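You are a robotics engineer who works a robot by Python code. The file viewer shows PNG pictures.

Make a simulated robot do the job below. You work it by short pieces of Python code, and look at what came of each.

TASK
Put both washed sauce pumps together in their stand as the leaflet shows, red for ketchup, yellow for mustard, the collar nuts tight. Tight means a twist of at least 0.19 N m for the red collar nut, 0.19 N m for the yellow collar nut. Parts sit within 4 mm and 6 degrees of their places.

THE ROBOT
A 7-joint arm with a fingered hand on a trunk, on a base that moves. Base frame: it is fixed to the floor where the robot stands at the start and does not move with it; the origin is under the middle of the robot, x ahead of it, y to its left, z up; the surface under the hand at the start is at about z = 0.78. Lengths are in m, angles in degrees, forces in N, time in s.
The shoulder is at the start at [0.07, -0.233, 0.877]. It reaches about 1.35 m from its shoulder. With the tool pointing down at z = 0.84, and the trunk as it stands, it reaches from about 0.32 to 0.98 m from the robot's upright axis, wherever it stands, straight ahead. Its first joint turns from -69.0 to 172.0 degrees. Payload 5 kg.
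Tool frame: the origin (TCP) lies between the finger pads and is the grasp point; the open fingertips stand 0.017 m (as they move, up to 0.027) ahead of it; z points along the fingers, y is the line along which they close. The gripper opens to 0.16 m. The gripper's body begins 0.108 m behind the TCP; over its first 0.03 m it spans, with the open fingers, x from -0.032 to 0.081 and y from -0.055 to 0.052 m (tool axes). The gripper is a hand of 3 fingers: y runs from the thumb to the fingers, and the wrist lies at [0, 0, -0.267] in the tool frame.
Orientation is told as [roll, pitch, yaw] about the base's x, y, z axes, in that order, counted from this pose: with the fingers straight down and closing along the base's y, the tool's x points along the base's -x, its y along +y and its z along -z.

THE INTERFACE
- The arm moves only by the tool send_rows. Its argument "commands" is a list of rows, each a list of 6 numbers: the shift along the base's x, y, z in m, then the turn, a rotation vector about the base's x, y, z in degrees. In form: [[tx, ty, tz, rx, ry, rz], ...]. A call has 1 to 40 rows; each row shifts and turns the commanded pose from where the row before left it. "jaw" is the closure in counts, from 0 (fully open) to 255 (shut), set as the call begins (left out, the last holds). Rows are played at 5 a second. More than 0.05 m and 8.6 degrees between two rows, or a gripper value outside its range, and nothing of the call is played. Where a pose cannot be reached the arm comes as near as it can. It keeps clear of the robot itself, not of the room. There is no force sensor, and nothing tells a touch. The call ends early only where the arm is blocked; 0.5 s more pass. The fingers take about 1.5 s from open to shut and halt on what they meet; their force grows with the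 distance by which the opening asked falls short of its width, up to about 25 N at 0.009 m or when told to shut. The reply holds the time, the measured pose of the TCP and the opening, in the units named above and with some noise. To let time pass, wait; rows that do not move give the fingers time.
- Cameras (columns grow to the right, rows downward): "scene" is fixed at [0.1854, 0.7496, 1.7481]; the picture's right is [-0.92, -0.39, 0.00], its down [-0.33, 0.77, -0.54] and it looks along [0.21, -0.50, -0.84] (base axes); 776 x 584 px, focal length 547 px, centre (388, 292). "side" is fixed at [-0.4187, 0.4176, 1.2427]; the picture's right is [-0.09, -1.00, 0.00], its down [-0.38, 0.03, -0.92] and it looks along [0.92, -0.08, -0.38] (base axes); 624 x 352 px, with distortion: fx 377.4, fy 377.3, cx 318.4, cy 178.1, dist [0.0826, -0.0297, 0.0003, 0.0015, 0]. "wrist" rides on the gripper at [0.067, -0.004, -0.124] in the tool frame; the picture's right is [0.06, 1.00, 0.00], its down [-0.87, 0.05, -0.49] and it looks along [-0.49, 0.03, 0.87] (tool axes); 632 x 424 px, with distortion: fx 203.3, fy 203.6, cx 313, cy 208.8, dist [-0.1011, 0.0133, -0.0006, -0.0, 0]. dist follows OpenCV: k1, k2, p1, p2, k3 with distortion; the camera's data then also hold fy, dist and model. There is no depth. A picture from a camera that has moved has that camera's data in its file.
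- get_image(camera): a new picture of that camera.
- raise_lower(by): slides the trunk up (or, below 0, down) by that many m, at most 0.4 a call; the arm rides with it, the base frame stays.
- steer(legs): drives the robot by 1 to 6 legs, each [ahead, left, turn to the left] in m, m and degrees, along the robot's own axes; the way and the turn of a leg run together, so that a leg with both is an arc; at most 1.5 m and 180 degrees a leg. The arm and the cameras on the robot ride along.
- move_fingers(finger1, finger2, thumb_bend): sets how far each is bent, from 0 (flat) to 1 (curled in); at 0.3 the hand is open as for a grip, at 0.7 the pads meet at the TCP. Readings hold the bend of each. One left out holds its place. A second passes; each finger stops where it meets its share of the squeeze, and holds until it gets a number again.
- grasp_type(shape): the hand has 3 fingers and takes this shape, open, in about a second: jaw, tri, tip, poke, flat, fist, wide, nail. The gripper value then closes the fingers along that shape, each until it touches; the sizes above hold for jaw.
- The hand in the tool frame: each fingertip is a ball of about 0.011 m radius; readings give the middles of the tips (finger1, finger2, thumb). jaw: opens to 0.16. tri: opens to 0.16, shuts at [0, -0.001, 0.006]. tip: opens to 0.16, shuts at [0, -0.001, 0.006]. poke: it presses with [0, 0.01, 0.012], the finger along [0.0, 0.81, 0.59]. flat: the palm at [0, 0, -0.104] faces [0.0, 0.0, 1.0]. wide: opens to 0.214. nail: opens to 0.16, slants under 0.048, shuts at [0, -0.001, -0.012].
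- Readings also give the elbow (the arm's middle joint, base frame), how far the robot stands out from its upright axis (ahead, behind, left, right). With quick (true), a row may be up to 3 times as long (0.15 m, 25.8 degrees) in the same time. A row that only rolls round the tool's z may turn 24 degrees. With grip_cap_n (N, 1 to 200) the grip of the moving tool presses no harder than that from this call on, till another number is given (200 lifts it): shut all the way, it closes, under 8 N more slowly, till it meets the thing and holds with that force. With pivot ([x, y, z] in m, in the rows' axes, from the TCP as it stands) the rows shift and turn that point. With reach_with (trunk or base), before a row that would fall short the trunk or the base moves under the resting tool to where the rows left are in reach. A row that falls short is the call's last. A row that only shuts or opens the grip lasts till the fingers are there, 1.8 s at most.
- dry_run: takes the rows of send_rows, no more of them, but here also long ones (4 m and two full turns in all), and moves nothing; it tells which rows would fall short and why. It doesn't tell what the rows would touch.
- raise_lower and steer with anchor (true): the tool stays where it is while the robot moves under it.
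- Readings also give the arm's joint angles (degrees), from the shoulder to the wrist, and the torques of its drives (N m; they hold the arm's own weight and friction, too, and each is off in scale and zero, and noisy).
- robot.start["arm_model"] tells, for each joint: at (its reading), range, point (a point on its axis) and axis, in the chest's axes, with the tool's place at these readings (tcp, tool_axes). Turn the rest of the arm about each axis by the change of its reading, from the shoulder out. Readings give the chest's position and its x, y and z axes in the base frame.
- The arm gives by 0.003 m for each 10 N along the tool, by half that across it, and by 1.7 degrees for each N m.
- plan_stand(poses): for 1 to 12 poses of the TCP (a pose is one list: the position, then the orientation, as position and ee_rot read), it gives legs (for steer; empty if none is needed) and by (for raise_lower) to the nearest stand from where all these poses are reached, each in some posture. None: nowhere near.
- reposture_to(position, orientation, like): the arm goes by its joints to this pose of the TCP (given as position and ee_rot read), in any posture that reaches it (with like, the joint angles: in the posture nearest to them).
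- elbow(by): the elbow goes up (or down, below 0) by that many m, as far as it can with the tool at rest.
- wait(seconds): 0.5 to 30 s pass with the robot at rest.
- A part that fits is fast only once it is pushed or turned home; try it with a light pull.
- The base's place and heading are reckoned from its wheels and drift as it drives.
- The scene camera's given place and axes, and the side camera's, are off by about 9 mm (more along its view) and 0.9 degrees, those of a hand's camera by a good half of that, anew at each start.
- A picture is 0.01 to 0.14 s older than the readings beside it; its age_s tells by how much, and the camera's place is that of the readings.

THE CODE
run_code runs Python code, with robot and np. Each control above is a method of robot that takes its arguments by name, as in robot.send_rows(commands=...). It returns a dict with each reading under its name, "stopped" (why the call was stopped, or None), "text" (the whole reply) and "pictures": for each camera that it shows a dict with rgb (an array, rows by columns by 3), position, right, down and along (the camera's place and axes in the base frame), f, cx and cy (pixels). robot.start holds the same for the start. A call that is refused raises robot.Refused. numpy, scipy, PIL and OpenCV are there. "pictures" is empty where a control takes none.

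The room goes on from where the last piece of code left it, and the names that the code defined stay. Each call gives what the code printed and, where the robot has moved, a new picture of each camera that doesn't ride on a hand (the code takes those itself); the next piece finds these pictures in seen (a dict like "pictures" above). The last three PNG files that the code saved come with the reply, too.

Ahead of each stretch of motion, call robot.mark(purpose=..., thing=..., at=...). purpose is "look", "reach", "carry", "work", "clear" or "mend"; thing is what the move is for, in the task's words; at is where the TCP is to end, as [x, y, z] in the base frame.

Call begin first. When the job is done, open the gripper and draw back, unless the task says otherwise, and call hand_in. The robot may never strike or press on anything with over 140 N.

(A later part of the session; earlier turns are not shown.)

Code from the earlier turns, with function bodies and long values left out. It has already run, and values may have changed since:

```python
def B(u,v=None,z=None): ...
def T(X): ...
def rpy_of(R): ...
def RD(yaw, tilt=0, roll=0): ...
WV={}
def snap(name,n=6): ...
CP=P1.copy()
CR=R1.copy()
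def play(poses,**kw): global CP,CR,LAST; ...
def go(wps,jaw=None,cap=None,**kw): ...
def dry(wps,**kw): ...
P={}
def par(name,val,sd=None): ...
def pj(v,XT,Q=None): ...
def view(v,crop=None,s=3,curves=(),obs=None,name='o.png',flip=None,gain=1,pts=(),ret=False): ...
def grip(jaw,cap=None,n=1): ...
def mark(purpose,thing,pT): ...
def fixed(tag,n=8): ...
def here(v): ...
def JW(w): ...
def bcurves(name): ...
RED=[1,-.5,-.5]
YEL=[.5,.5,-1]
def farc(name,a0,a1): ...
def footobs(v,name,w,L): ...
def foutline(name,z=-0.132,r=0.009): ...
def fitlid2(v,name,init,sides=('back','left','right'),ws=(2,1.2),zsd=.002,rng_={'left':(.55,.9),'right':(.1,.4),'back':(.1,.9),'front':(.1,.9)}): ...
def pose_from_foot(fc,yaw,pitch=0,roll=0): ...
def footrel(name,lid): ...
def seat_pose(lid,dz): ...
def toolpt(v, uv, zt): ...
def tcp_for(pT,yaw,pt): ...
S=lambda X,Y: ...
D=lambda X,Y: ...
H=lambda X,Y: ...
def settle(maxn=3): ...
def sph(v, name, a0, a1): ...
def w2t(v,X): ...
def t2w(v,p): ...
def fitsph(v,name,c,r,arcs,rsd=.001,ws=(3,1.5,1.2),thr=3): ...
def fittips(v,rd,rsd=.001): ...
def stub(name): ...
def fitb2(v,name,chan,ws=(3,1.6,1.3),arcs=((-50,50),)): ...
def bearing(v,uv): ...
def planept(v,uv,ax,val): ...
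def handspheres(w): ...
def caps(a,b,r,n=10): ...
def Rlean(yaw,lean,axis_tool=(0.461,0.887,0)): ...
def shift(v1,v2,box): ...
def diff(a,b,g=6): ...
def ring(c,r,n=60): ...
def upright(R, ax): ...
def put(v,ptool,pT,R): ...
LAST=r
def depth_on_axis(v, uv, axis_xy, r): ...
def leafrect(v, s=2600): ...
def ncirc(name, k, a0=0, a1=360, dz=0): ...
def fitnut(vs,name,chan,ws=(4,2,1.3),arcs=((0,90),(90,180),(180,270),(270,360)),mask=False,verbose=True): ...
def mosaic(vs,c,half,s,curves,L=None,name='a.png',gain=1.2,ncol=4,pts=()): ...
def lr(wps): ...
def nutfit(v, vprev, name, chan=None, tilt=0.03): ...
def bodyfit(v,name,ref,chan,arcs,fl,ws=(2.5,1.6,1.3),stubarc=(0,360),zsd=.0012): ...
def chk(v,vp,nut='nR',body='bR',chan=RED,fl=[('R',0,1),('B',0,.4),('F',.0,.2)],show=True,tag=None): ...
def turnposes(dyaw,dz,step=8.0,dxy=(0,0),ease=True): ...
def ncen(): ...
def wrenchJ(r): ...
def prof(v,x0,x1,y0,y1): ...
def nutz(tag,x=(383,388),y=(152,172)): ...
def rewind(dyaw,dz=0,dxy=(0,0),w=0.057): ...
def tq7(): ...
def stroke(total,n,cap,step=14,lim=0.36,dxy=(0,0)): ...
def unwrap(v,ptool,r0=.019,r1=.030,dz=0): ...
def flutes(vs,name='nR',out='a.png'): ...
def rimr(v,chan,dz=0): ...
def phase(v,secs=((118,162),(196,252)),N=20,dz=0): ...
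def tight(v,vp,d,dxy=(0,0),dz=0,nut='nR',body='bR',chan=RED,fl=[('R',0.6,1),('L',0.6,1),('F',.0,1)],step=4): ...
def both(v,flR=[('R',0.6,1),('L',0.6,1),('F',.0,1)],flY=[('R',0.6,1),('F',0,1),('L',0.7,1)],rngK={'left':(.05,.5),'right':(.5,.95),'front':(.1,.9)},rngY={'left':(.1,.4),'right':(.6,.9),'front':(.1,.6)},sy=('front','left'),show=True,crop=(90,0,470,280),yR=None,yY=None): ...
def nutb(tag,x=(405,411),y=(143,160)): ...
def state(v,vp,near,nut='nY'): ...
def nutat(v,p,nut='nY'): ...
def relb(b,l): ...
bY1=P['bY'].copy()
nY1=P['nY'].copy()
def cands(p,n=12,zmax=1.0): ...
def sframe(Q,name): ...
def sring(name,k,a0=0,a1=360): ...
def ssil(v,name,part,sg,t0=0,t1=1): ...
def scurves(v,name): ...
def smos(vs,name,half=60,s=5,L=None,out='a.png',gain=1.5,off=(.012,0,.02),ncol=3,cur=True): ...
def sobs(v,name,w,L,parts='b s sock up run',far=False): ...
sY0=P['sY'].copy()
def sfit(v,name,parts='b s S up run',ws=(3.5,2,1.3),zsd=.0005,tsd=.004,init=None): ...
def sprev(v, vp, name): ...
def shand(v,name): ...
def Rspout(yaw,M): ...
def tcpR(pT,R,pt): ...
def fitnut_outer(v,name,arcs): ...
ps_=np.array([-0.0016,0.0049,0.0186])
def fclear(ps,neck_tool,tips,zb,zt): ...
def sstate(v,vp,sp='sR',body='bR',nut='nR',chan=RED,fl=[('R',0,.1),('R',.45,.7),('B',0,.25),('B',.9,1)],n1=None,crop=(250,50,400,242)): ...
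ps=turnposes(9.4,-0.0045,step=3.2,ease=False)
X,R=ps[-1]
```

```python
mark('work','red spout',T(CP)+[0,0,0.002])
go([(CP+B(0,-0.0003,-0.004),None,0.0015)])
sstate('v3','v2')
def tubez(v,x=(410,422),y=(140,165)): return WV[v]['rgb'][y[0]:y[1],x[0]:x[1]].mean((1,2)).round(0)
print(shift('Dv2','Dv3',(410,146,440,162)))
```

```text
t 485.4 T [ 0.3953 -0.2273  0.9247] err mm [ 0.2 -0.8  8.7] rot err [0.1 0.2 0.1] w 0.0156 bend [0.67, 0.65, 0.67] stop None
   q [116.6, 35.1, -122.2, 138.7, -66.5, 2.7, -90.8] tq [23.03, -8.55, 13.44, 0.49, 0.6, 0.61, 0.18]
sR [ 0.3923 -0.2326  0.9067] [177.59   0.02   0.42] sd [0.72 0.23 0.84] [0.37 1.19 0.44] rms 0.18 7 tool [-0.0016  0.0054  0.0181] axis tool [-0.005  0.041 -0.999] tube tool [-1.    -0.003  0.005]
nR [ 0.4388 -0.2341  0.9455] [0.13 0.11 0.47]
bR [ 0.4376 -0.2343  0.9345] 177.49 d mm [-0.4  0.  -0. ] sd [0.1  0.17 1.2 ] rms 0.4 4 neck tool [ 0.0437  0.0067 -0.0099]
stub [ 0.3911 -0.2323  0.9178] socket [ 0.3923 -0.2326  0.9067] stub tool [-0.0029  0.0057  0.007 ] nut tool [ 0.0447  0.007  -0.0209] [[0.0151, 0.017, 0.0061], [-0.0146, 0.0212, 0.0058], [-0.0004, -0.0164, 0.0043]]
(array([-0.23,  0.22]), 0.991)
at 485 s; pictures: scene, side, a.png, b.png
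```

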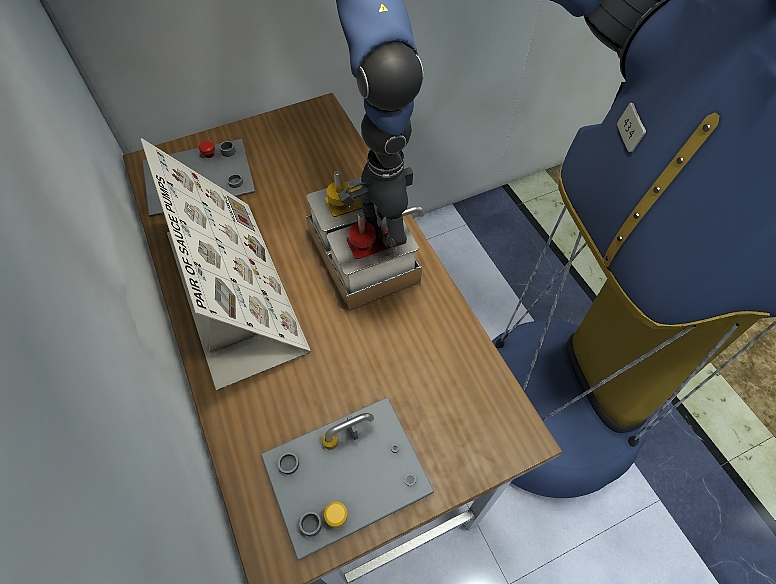

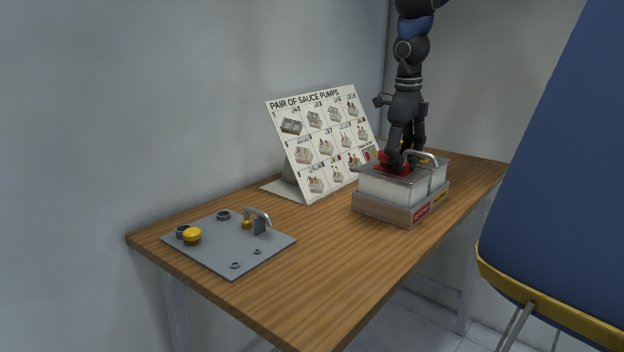

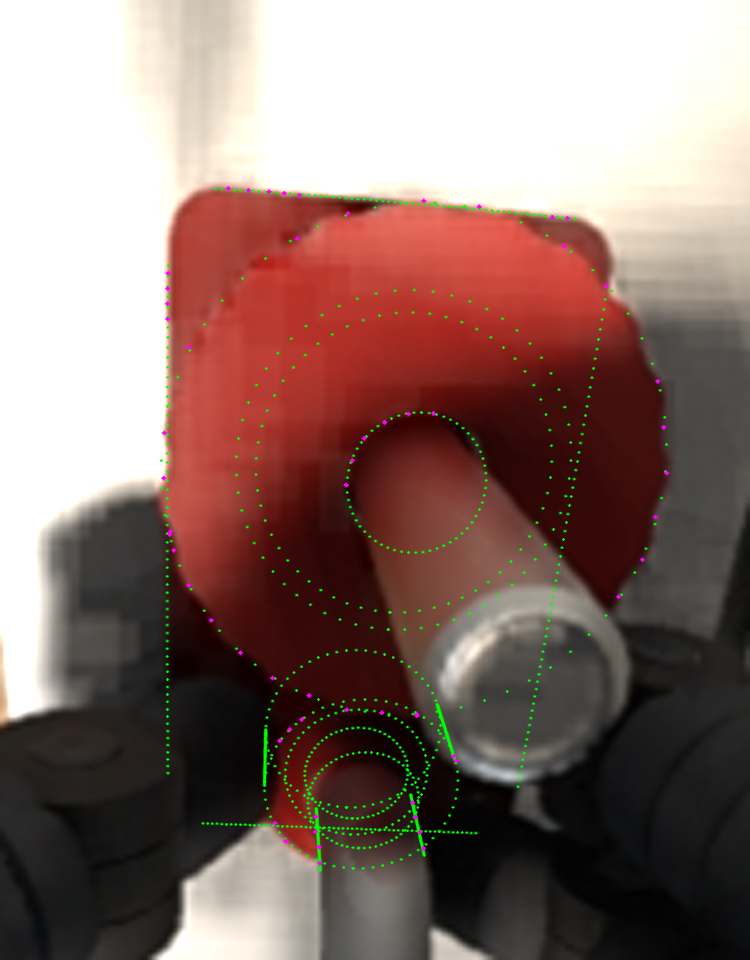

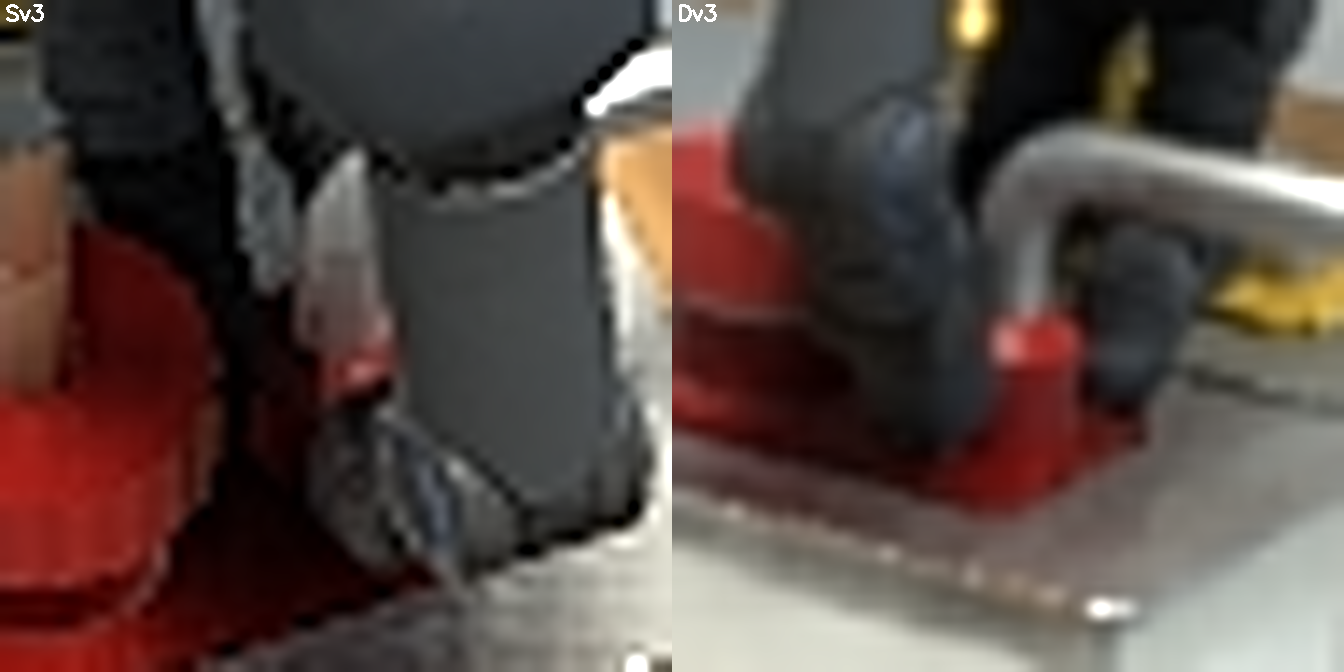

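```python
go([(CP+B(0,0,-0.0025),None,0.0013)])
sstate('v4','v3')
print(shift('Dv3','Dv4',(410,146,440,162)),shift('Dv3','Dv4',(372,146,392,172)))
```

```text
t 486.1 T [ 0.397  -0.2269  0.9238] err mm [ 1.8 -0.3 10.3] rot err [ 0.1  0.3 -0.1] w 0.0159 bend [0.67, 0.65, 0.67] stop None
   q [116.4, 35.1, -122.2, 138.5, -66.5, 2.7, -90.9] tq [21.84, -9.2, 11.68, -1.41, 0.71, 0.13, 0.16]
sR [ 0.3946 -0.2324  0.9073] [177.67  -0.22   0.45] sd [0.78 0.22 0.82] [0.37 1.23 0.41] rms 0.22 7 tool [-0.0014  0.0056  0.0169] axis tool [-0.01   0.042 -0.999] tube tool [-1.    -0.002  0.01 ]
nR [ 0.4406 -0.2339  0.9457] [0.13 0.1  0.47]
bR [ 0.4396 -0.2344  0.9347] 177.76 d mm [-0.3 -0.2 -0. ] sd [0.1  0.16 1.2 ] rms 0.39 4 neck tool [ 0.0435  0.0072 -0.0107]
stub [ 0.393  -0.2326  0.9181] socket [ 0.3946 -0.2324  0.9073] stub tool [-0.003   0.0064  0.0062] nut tool [ 0.0444  0.0073 -0.0217] [[0.0151, 0.017, 0.0061], [-0.0145, 0.0208, 0.007], [-0.0004, -0.0164, 0.0043]]
(array([-0.03,  0.01]), 0.999) (array([-0.04,  0.02]), 0.998)
at 486 s; pictures: scene, side, a.png, b.png
```

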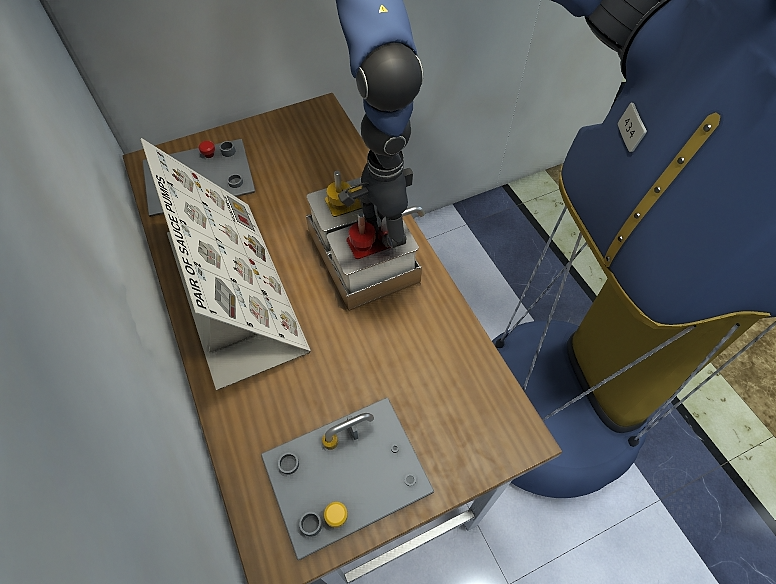

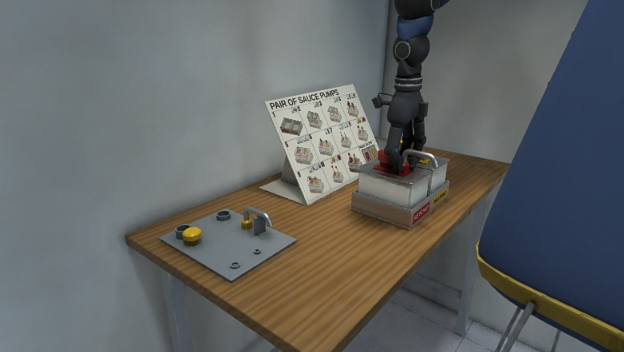

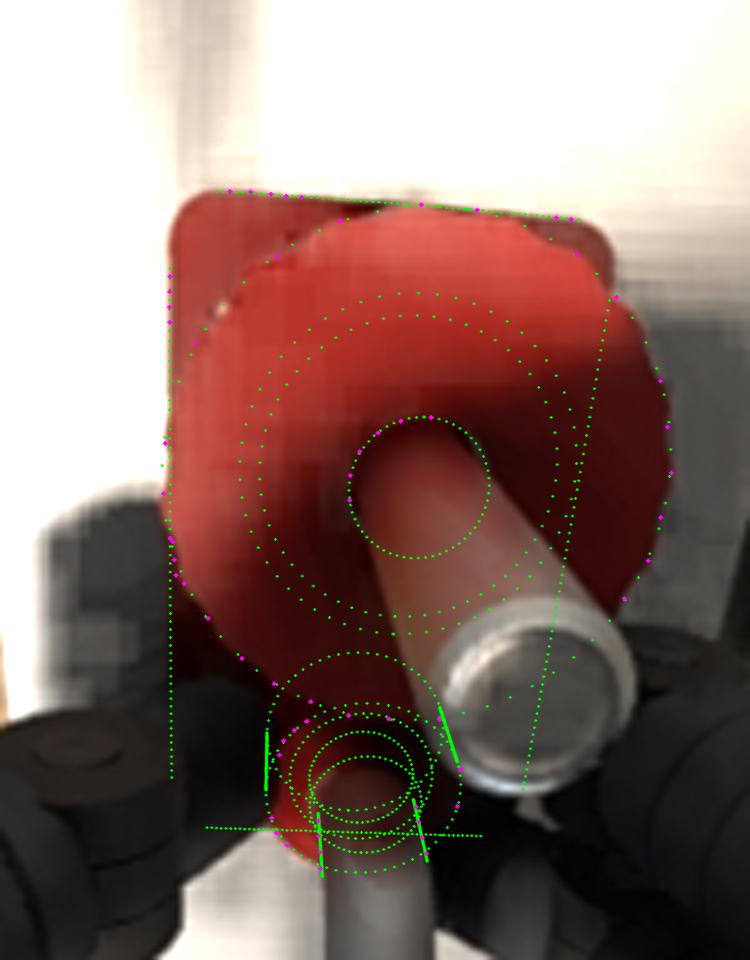

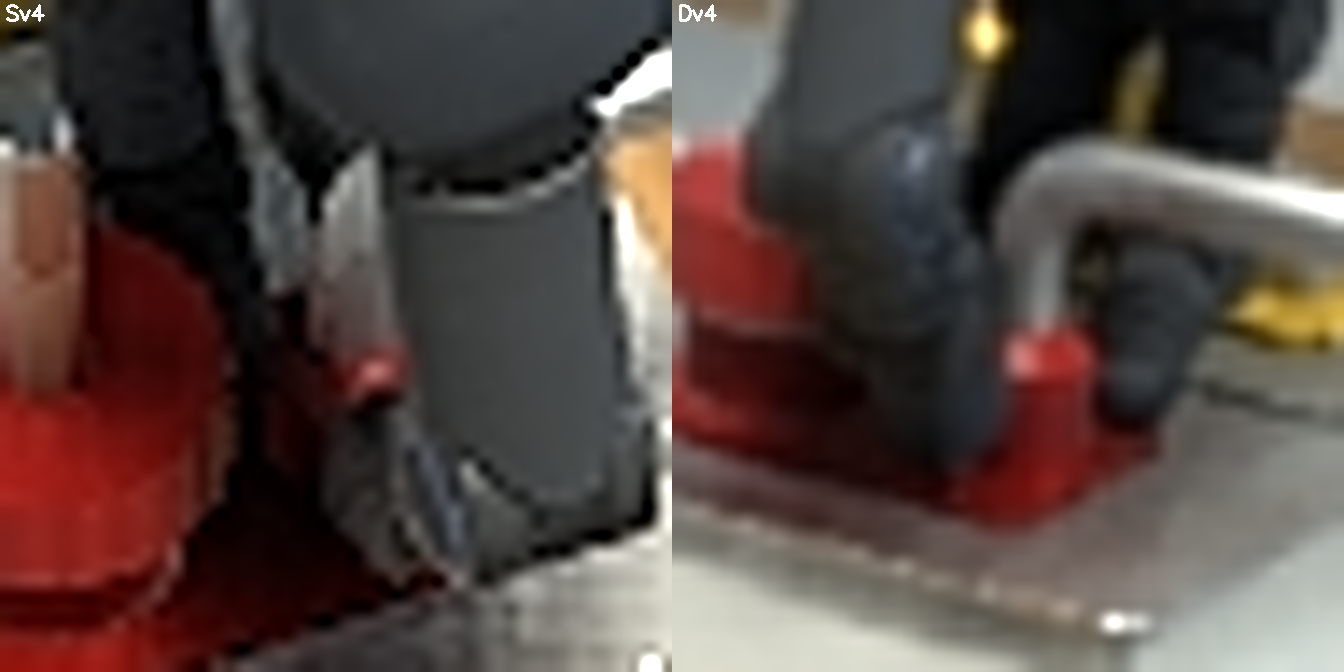

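```python
go([(CP+B(-0.0008,0,0.0098),None,0.004)])
sstate('v5','v4')
print('tube',shift('Dv4','Dv5',(410,146,440,162)),'nut',shift('Dv4','Dv5',(374,148,388,168)),'flange',shift('Dv4','Dv5',(372,163,392,174)))
mosaic(['Dv4','Dv5'],np.array([0.41,-0.232,0.925]),30,13,[],name='c.png',gain=1.6)
```

```text
t 487.1 T [ 0.3956 -0.2258  0.9262] err mm [1.2 0.8 2.9] rot err [0.2 0.3 0. ] w 0.0158 bend [0.67, 0.65, 0.67] stop None
   q [116.7, 35.1, -121.9, 138.8, -66.7, 3.2, -90.6] tq [28.23, -8.23, 21.46, -1.41, 0.11, 0.41, 0.22]
sR [ 0.3913 -0.2338  0.9077] [178.06   0.09   1.18] sd [0.86 0.27 0.97] [0.37 1.29 0.51] rms 0.25 6 tool [-0.0023  0.0066  0.0176] axis tool [-0.008  0.027 -1.   ] tube tool [-1.     0.006  0.008]
nR [ 0.4388 -0.2341  0.9449] [0.13 0.11 0.48]
bR [ 0.4371 -0.2346  0.9339] 178.18 d mm [-1.  -0.2 -0. ] sd [0.1  0.17 1.2 ] rms 0.34 4 neck tool [ 0.0432  0.0068 -0.0091]
stub [ 0.3905 -0.2331  0.9172] socket [ 0.3913 -0.2338  0.9077] stub tool [-0.0032  0.0063  0.008 ] nut tool [ 0.0448  0.0068 -0.0201] [[0.0151, 0.017, 0.0061], [-0.0145, 0.0208, 0.007], [-0.0004, -0.0164, 0.0043]]
tube (array([ 0.68, -0.66]), 0.979) nut (array([0.15, 0.08]), 0.991) flange (array([0.32, 0.01]), 0.996)
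at 487 s; pictures: scene, side, a.png, b.png, c.png
```

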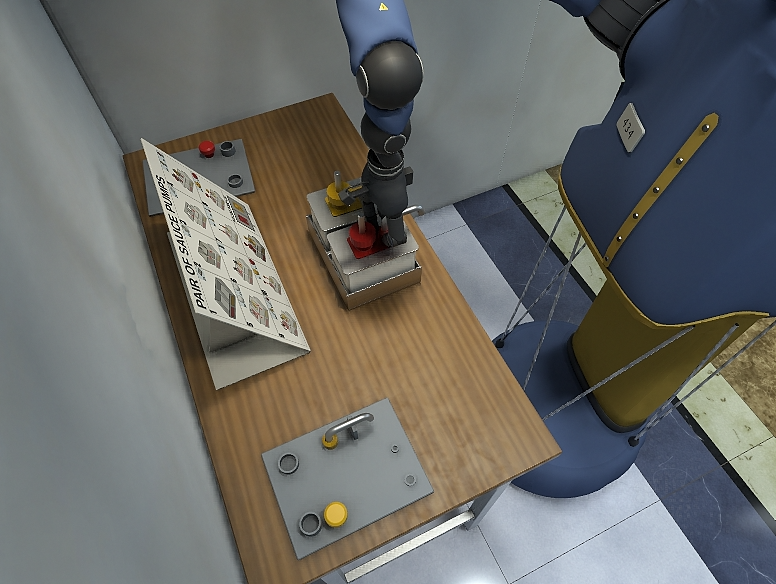

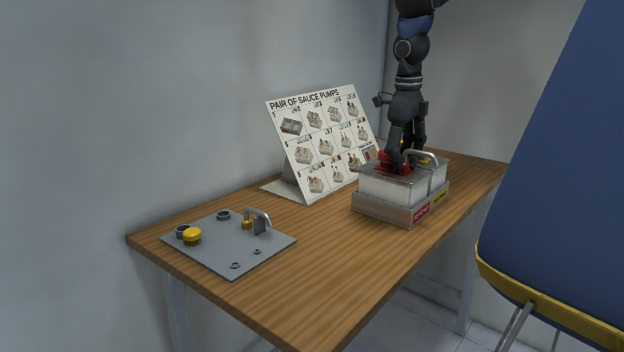

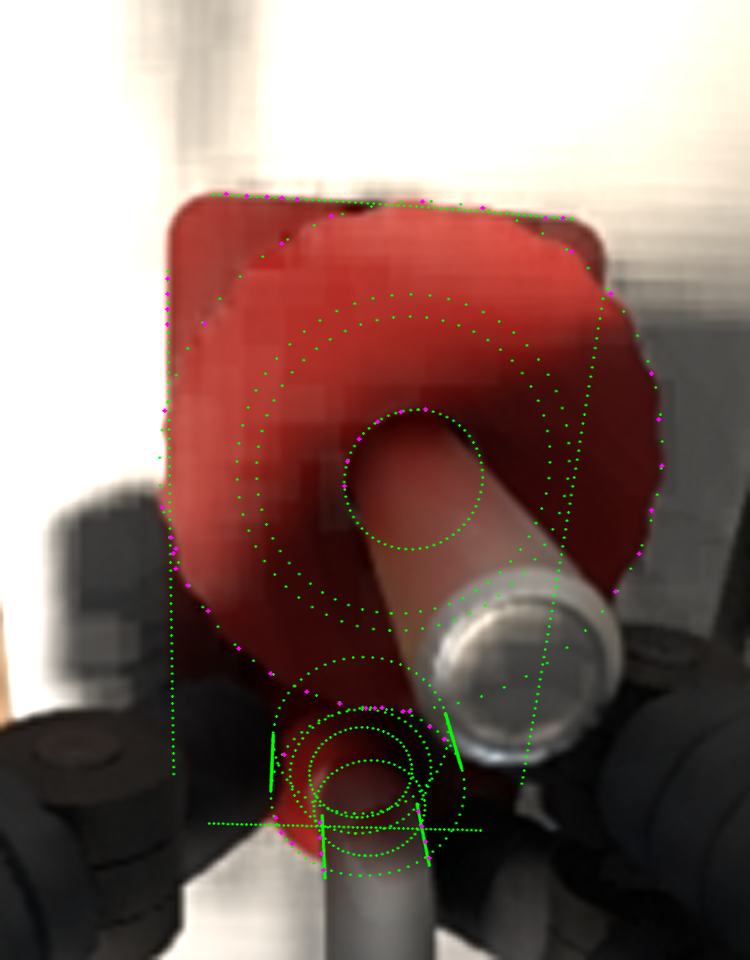

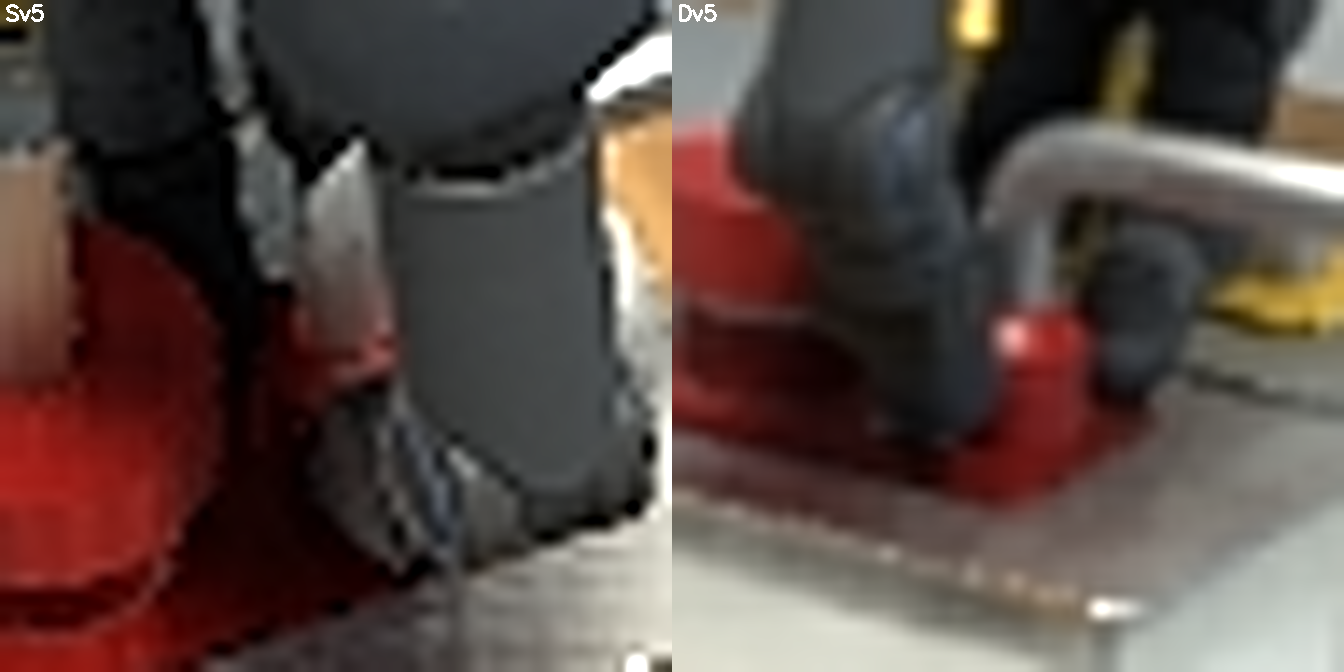

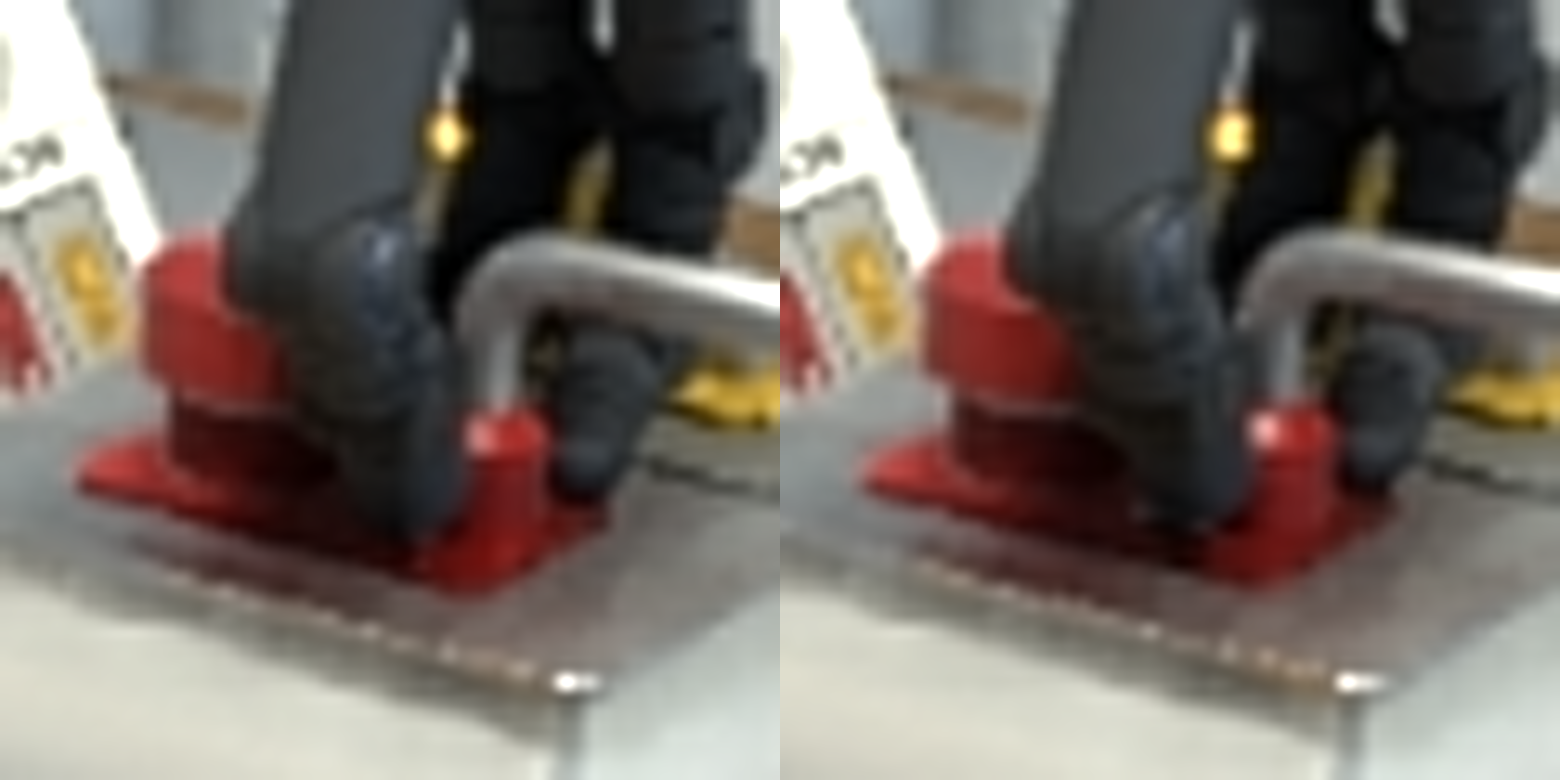

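```python
q=pj('Dv4',np.array([0.41,-0.232,0.925])).ravel(); x0,y0=int(q[0]-30),int(q[1]-30); print(x0,y0)
def redprof(v,xa,xb,ya,yb):
    a=WV[v]['rgb'][ya:yb,xa:xb]; return (a[...,1]).mean(1).round(0)
for v in ('Dv0','Dv2','Dv4','Dv5'): print(v,redprof(v,x0+33,x0+38,y0+41,y0+51),redprof(v,x0+8,x0+12,y0+35,y0+43))
print(shift('Dv4','Dv5',(x0+31,y0+42,x0+44,y0+49)))
```

```text
367 131
Dv0 [28. 27. 26. 20. 30. 57. 62. 67. 73. 78.] [39. 37. 27. 33. 65. 71. 62. 64.]
Dv2 [12. 11. 11. 14. 29. 49. 54. 59. 67. 75.] [39. 37. 27. 34. 65. 72. 63. 65.]
Dv4 [ 9. 11. 11. 15. 29. 50. 56. 61. 68. 79.] [38. 36. 28. 33. 65. 72. 63. 64.]
Dv5 [12. 12. 12. 18. 40. 52. 57. 61. 69. 78.] [42. 38. 28. 33. 65. 72. 64. 65.]
(array([ 0.24, -0.48]), 0.979)
at 487 s; pictures: none, as the robot has not moved
```

```python
play([(CP+B(-0.0005,0.0003,-0.0022),CR)])
c0=T(CP)
mark('clear','red spout',c0+[0,0,0.11])
grip(JW(0.056),20)
snap('v6'); fixed('v6')
ST=np.array([0.0004,0.005,0.0186]); YS2=179.4-17
pg=tcp_for(sY0[:3],YS2,ST)
wps=[(B(c0+[-0.002,0,0.115]),RD(178)),(B(0.53,0.04,1.0),RD(168)),(B(pg+[0,0,0.125]),RD(YS2)),(B(pg+[0,0,0.055]),RD(YS2))]
bl=[0.02,0.06,0.05]; dry(wps,blend=bl)
mark('reach','yellow spout',pg)
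go(wps,blend=bl)
snap('v7'); fixed('v7')
L=sfit('v7','sY',init=np.r_[sY0[:4],0,0])
view('v7',(230,110,430,330),5,scurves('v7','sY'),L,name='a.png',gain=1.2)
mosaic(['Dv7'],np.array([0.39,-0.27,0.93]),50,9,[],name='b.png',gain=1.2)
```

```text
t 487.9 T [ 0.3942 -0.2256  0.9237] err mm [0.3 0.7 2.6] rot err [0.2 0.3 0. ] w 0.0157 bend [0.67, 0.65, 0.67] stop None
   q [116.5, 35.1, -121.9, 138.9, -66.7, 2.9, -90.5] tq [27.57, -8.91, 20.66, -0.42, 0.47, 0.5, 0.18]
t 489.3 T [ 0.3939 -0.2251  0.9241] err mm [-0.   1.1  3. ] rot err [0.3 0.3 0.1] w 0.0566 bend [0.56, 0.56, 0.56] stop None
   q [116.6, 35.2, -121.9, 138.9, -66.7, 2.9, -90.6] tq [27.43, -6.81, 19.23, -1.49, -0.22, 0.32, 0.19]
   tips [[0.0148, 0.0389, 0.0062], [-0.0155, 0.039, 0.0057], [-0.0004, -0.04, 0.0049]]
16 rows: every row is in reach
fingertips at the last pose, as now bent (base frame): [[0.417, 0.495, 0.86], [0.391, 0.48, 0.86], [0.365, 0.556, 0.861]]
t 492.9 T [0.6438 0.0684 0.8681] err mm [-1.2 -0.   5. ] rot err [0.1 0.1 0.2] w 0.0564 bend [0.56, 0.56, 0.56] stop None
   q [106.8, 1.0, -118.1, 96.1, -60.7, 13.8, -79.0] tq [36.86, 8.15, 24.28, -5.67, 0.11, 0.29, 0.26]
sY [0.6445 0.0628 0.7894] [179.21   0.04  -0.03] sd [0.2  0.14 0.47] [0.27 0.22 0.21] rms 0.2 8 tool [0.0018 0.0047 0.0778] axis tool [-0.004 -0.002 -1.   ] tube tool [-0.958  0.286  0.004]
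at 493 s; pictures: scene, side, a.png, b.png
```

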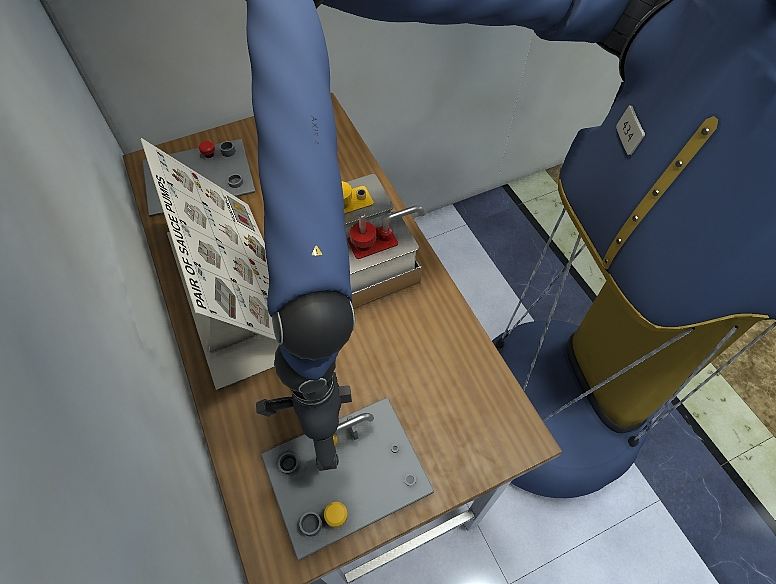

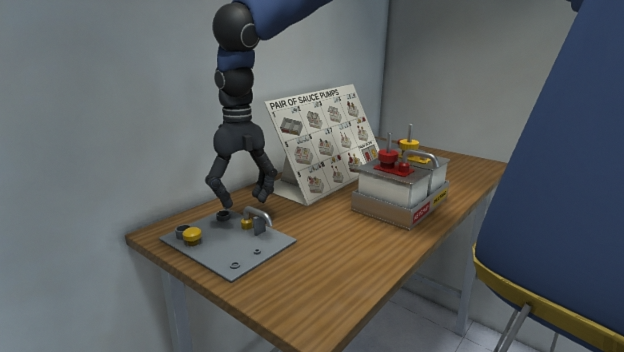

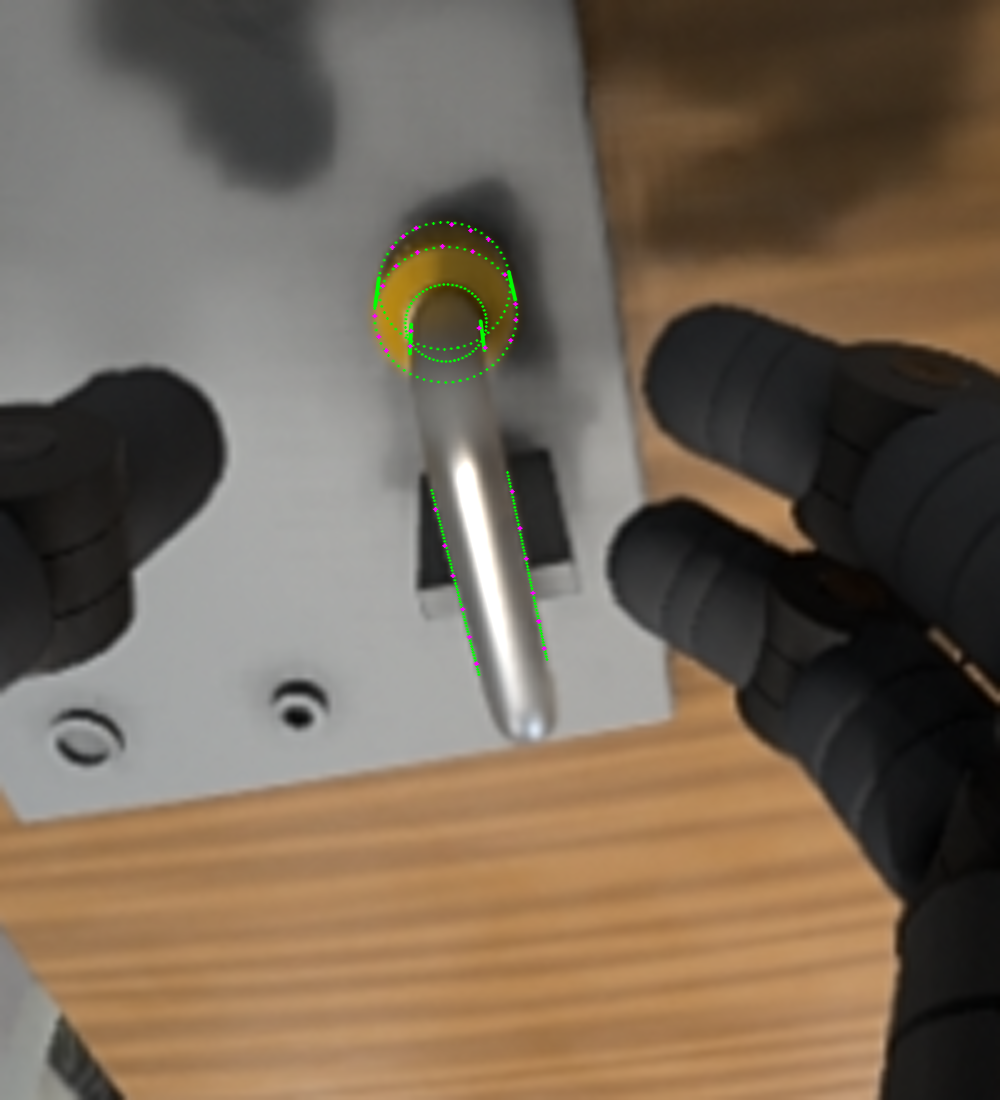

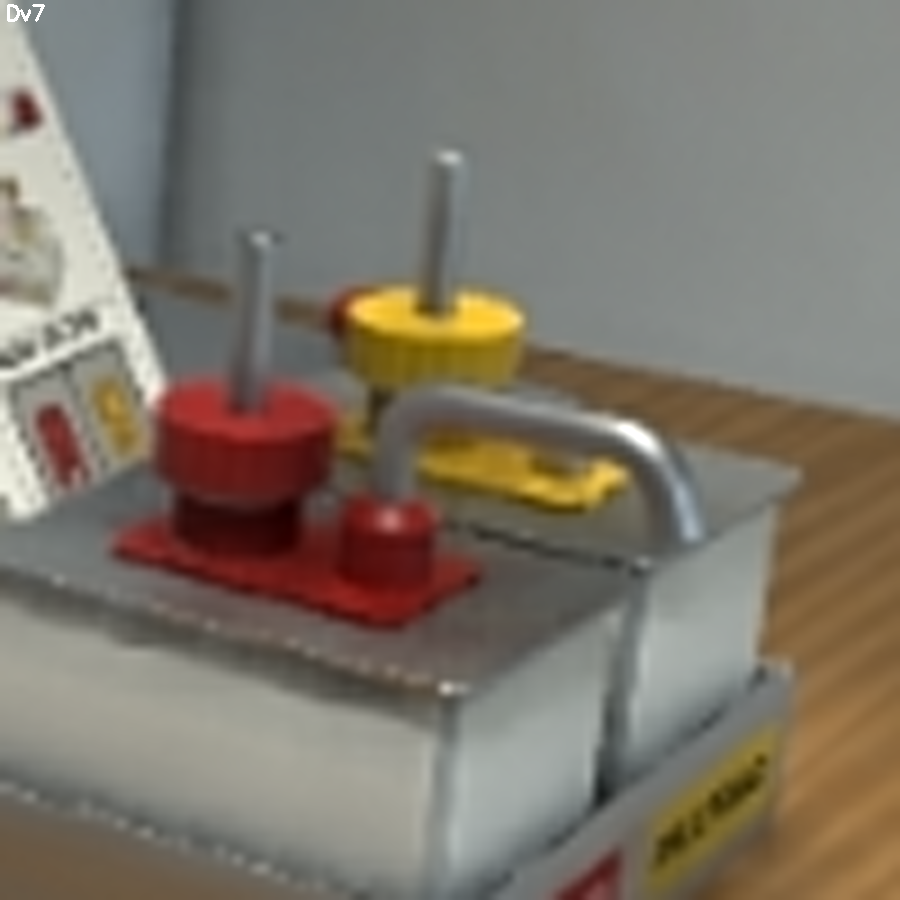

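```python
X,R=put('v7',np.array([0.0006,0.005,0.0200]),P['sY'][:3],RD(YS2))
go([(X+[0,0,0.03],R,0.02),(X,R,0.015)],jaw=JW(0.050),blend=0.01)
snap('v8'); L=sfit('v8','sY',zsd=.002); print(here('v8'),LAST['fingertips'])
p=w2t('v8',P['sY'][:3])
if np.abs(p-[0.0003,0.005,0.018]).max()<0.0016:
    grip(255,200); settle(); snap('v9'); L=sfit('v9','sY',zsd=.002,tsd=.02); v='v9'
else: v='v8'
view(v,(230,130,430,350),5,scurves(v,'sY'),L,name='a.png',gain=1.3)
```

```text
t 494.2 T [0.6444 0.0669 0.8091] err mm [-1.5 -1.7  3.9] rot err [ 0.2  0.  -0.2] w 0.0505 bend [0.58, 0.57, 0.57] stop None
   q [103.0, -0.2, -120.9, 94.5, -58.3, 10.2, -78.9] tq [37.04, 6.72, 23.34, -4.59, 0.07, 0.22, 0.28]
sY [0.6427 0.0631 0.7892] [179.34   0.12  -0.03] sd [0.28 0.12 0.63] [0.23 0.22 0.19] rms 0.2 8 tool [0.0007 0.0043 0.0202] axis tool [ 0.003 -0.    -1.   ] tube tool [-0.955  0.297 -0.003]
[0.6433 0.0674 0.8094] [[0.0142, 0.0349, 0.0057], [-0.0157, 0.0358, 0.0059], [-0.0006, -0.0372, 0.005]]
at 494 s; pictures: scene, side, a.png
```

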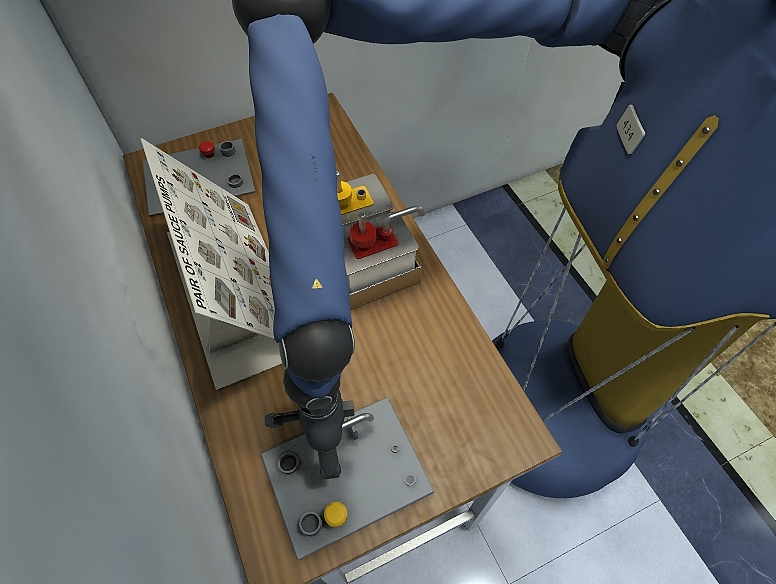

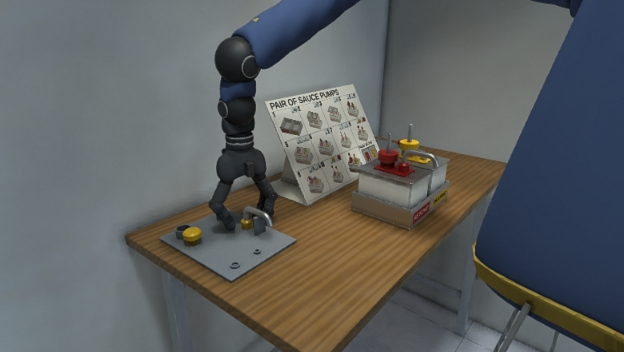

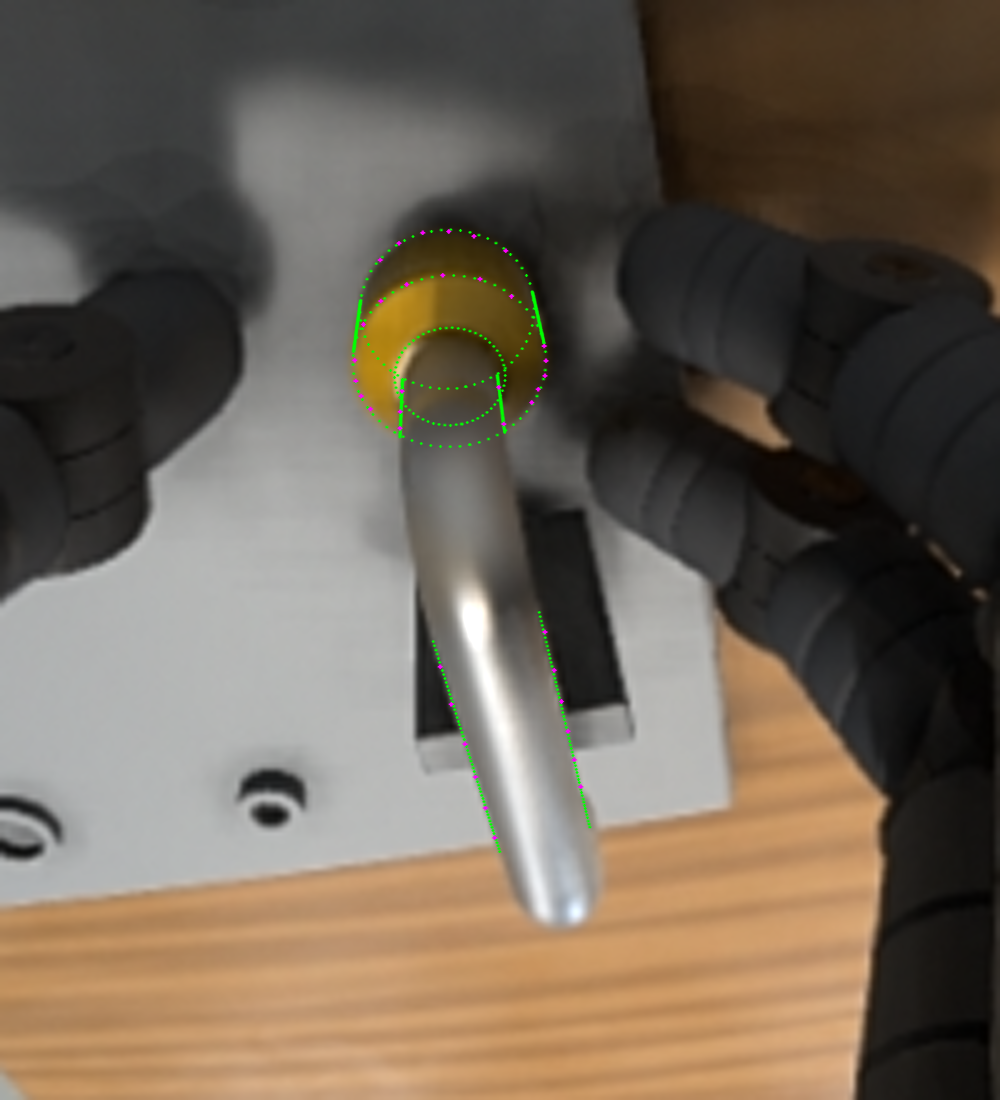

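```python
play([(CP+B(0,0.0004,-0.0023),CR)]); grip(255,200); settle()
snap('v9'); L=sfit('v9','sY',zsd=.002,tsd=.02)
p,M=shand('v9','sY')
assert 0.012<LAST['grip_width']<0.019 and p[2]<0.0195 and abs(M[2,2])>0.995
mark('carry','yellow spout',[0.391,-0.342,0.925])
go([(CP+[0,0,0.045],None,0.018)])
snap('x1'); L=sfit('x1','sY',zsd=.002,tsd=.03,init=sprev('x1','v9','sY')); print(LAST['fingertips'])
view('x1',(230,130,430,350),5,scurves('x1','sY'),L,name='a.png',gain=1.3)
```

```text
t 495.3 T [0.6444 0.0661 0.8063] err mm [-1.5 -2.9  3.4] rot err [ 0.2  0.  -0.2] w 0.0509 bend [0.58, 0.58, 0.57] stop None
   q [102.8, -0.3, -121.0, 94.3, -58.2, 10.0, -79.0] tq [36.66, 5.36, 23.32, -4.9, -0.13, 0.33, 0.22]
t 497.5 T [0.6444 0.0664 0.8059] err mm [-1.6 -2.7  3. ] rot err [ 0.2  0.  -0.2] w 0.0185 bend [0.66, 0.67, 0.66] stop None
   q [102.7, -0.3, -121.1, 94.4, -58.1, 9.9, -79.0] tq [37.12, 6.67, 23.95, -4.46, 0.1, 0.29, 0.23]
   tips [[0.0149, 0.0194, 0.0061], [-0.015, 0.018, 0.0062], [-0.0005, -0.0181, 0.0046]]
   settle 0.0185 [[0.0149, 0.0194, 0.0061], [-0.0154, 0.0166, 0.005], [-0.0005, -0.0181, 0.0046]] [-1.5 -2.8  3.1]
   settle 0.0185 [[0.0149, 0.0194, 0.0061], [-0.0154, 0.0166, 0.005], [-0.0005, -0.0181, 0.0046]] [-1.5 -2.8  3.1]
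sY [0.6438 0.0626 0.79  ] [179.95   0.47  -1.07] sd [0.32 0.2  0.7 ] [0.32 0.51 0.37] rms 0.22 8 tool [0.0008 0.0046 0.0159] axis tool [ 0.014  0.013 -1.   ] tube tool [-0.951  0.308 -0.01 ]
t 499.5 T [0.6451 0.0676 0.8532] err mm [-0.8 -1.5  5.3] rot err [ 0.3 -0.1 -0.2] w 0.0185 bend [0.66, 0.67, 0.66] stop None
   q [105.8, 0.6, -118.8, 95.8, -60.0, 12.3, -78.5] tq [36.14, 6.83, 23.47, -6.0, -0.1, 0.36, 0.24]
sY [0.6436 0.0637 0.837 ] [-180.18   -0.06   -1.33] sd [0.31 0.17 0.63] [0.31 0.54 0.35] rms 0.23 8 tool [0.0005 0.0045 0.0164] axis tool [ 0.008  0.019 -1.   ] tube tool [-0.953  0.304 -0.002]
[[0.0149, 0.0194, 0.0061], [-0.0154, 0.0166, 0.005], [-0.0005, -0.0181, 0.0046]]
at 500 s; pictures: scene, side, a.png
```

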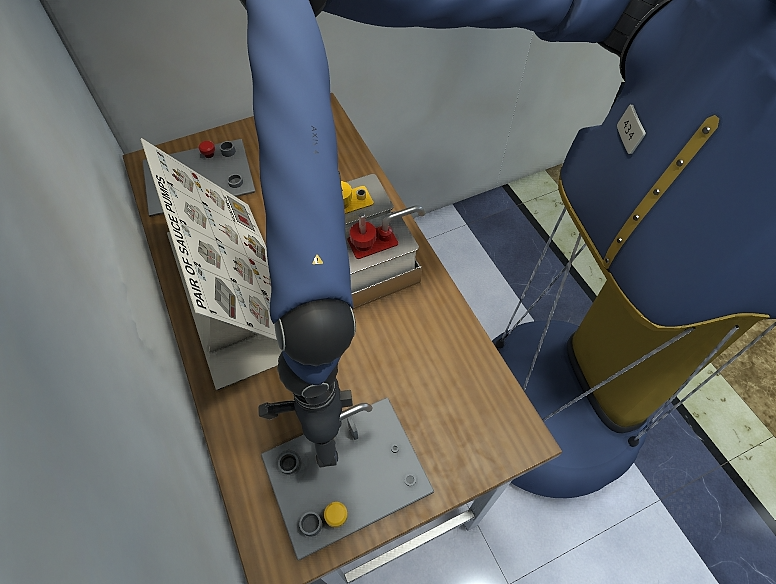

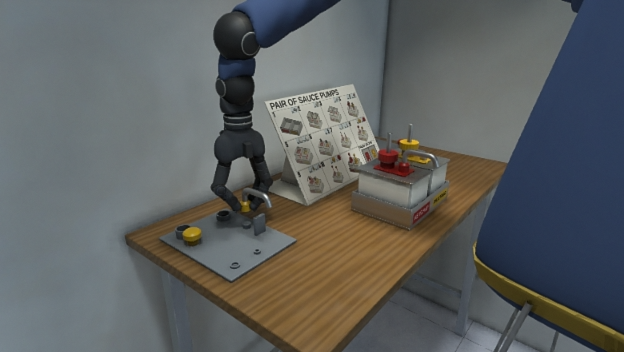

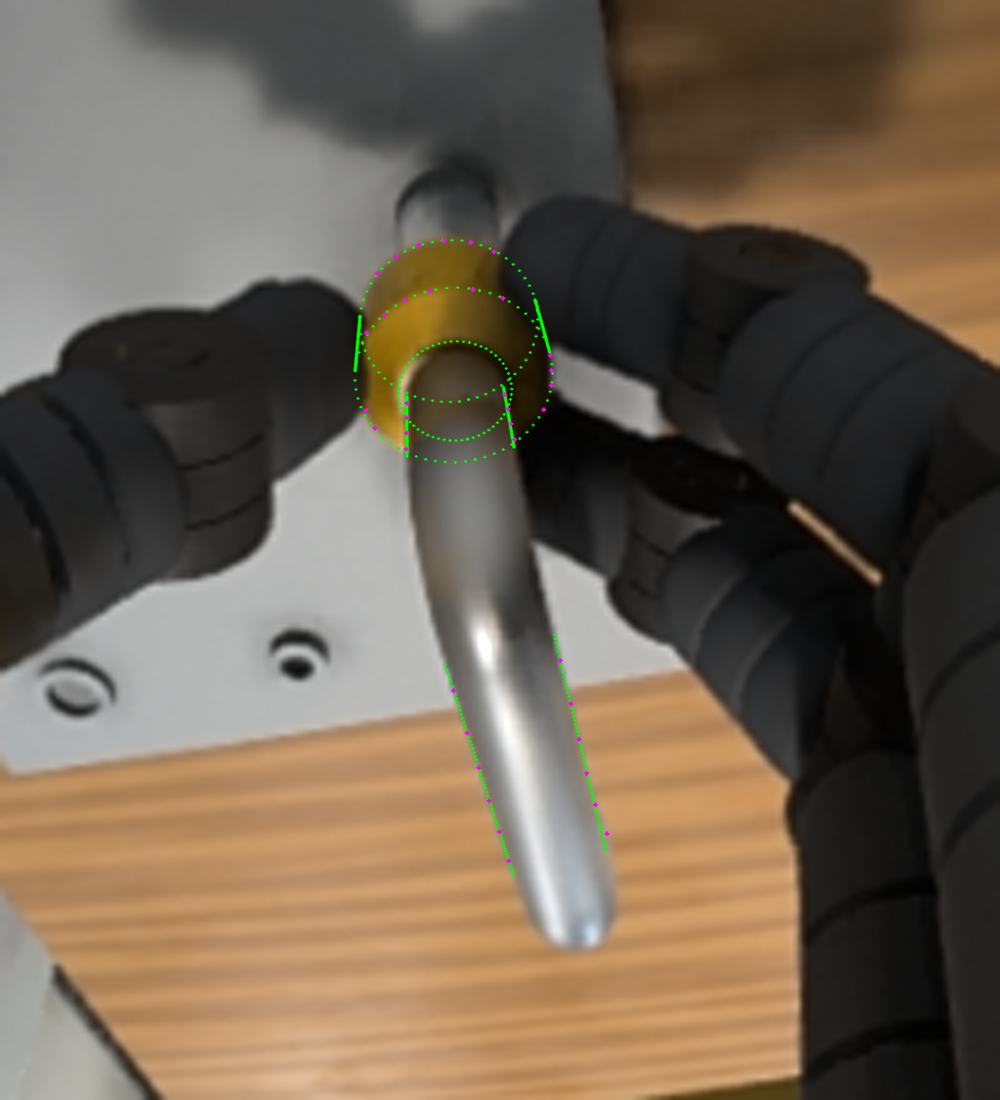

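```python
ps_,Ms=shand('x1','sY'); ps_=np.array([0.0006,0.0045,0.0163])
Rg=Rspout(177.6,Ms); print(rpy_of(Rg))
P['bY']=bY1.copy(); stY=stub('bY'); print(stY)
ph=tcpR(stY+[-0.001,-0.001,0.018],Rg,ps_); print(ph)
wps=[(B(T(CP)+[-0.01,0,0.07]),RD(YS2)),(B(0.46,-0.10,1.045),RD(161)),(B(ph+[-0.004,0,0.095]),Rg),(B(ph),Rg,0.02)]
bl=[0.04,0.08,0.035]
dry(wps,blend=bl); go(wps,blend=bl)
P['nY']=nY1.copy(); P['nY'][:2]=bY1[:2]+[-0.001,-0.001]
FLYs=[('R',0,.12),('R',.5,.9),('B',0,.25),('B',.9,1),('L',0,.08)]
sstate('x2','x1',sp='sY',body='bY',nut='nY',chan=YEL,fl=FLYs,crop=(230,50,400,250))
```

```text
[   1.0719    0.4858 -152.5988]
[ 0.3903 -0.347   0.9168]
[ 0.3903 -0.3433  0.9511]
20 rows: every row is in reach
fingertips at the last pose, as now bent (base frame): [[0.539, 0.046, 0.948], [0.511, 0.033, 0.949], [0.508, 0.071, 0.95]]
t 504.0 T [ 0.3894 -0.3418  0.9518] err mm [-0.9  1.5  0.7] rot err [-0.   0.3 -0.1] w 0.0184 bend [0.66, 0.67, 0.66] stop None
   q [122.4, 51.5, -125.5, 137.8, -71.0, 6.1, -89.7] tq [24.51, -16.78, 20.92, -2.44, -0.12, 0.23, 0.25]
sY [ 0.3881 -0.3476  0.9355] [177.89   1.47   0.26] sd [0.75 0.2  0.79] [0.36 1.29 0.41] rms 0.19 7 tool [0.0008 0.0047 0.0164] axis tool [ 0.025  0.007 -1.   ] tube tool [-0.951  0.31  -0.021]
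nY [ 0.4363 -0.3514  0.9445] [0.12 0.12 0.63]
bY [ 0.4357 -0.351   0.9335] 176.97 d mm [0.1 0.6 0. ] sd [0.14 0.31 1.2 ] rms 0.19 4 neck tool [ 0.0466 -0.0086  0.0182]
stub [ 0.3892 -0.3486  0.9169] socket [ 0.3881 -0.3476  0.9355] stub tool [0.0021 0.0048 0.035 ] nut tool [ 0.0473 -0.0082  0.0072] [[0.0149, 0.0194, 0.0061], [-0.0154, 0.0166, 0.005], [-0.0005, -0.0181, 0.0046]]
at 504 s; pictures: scene, side, a.png, b.png
```

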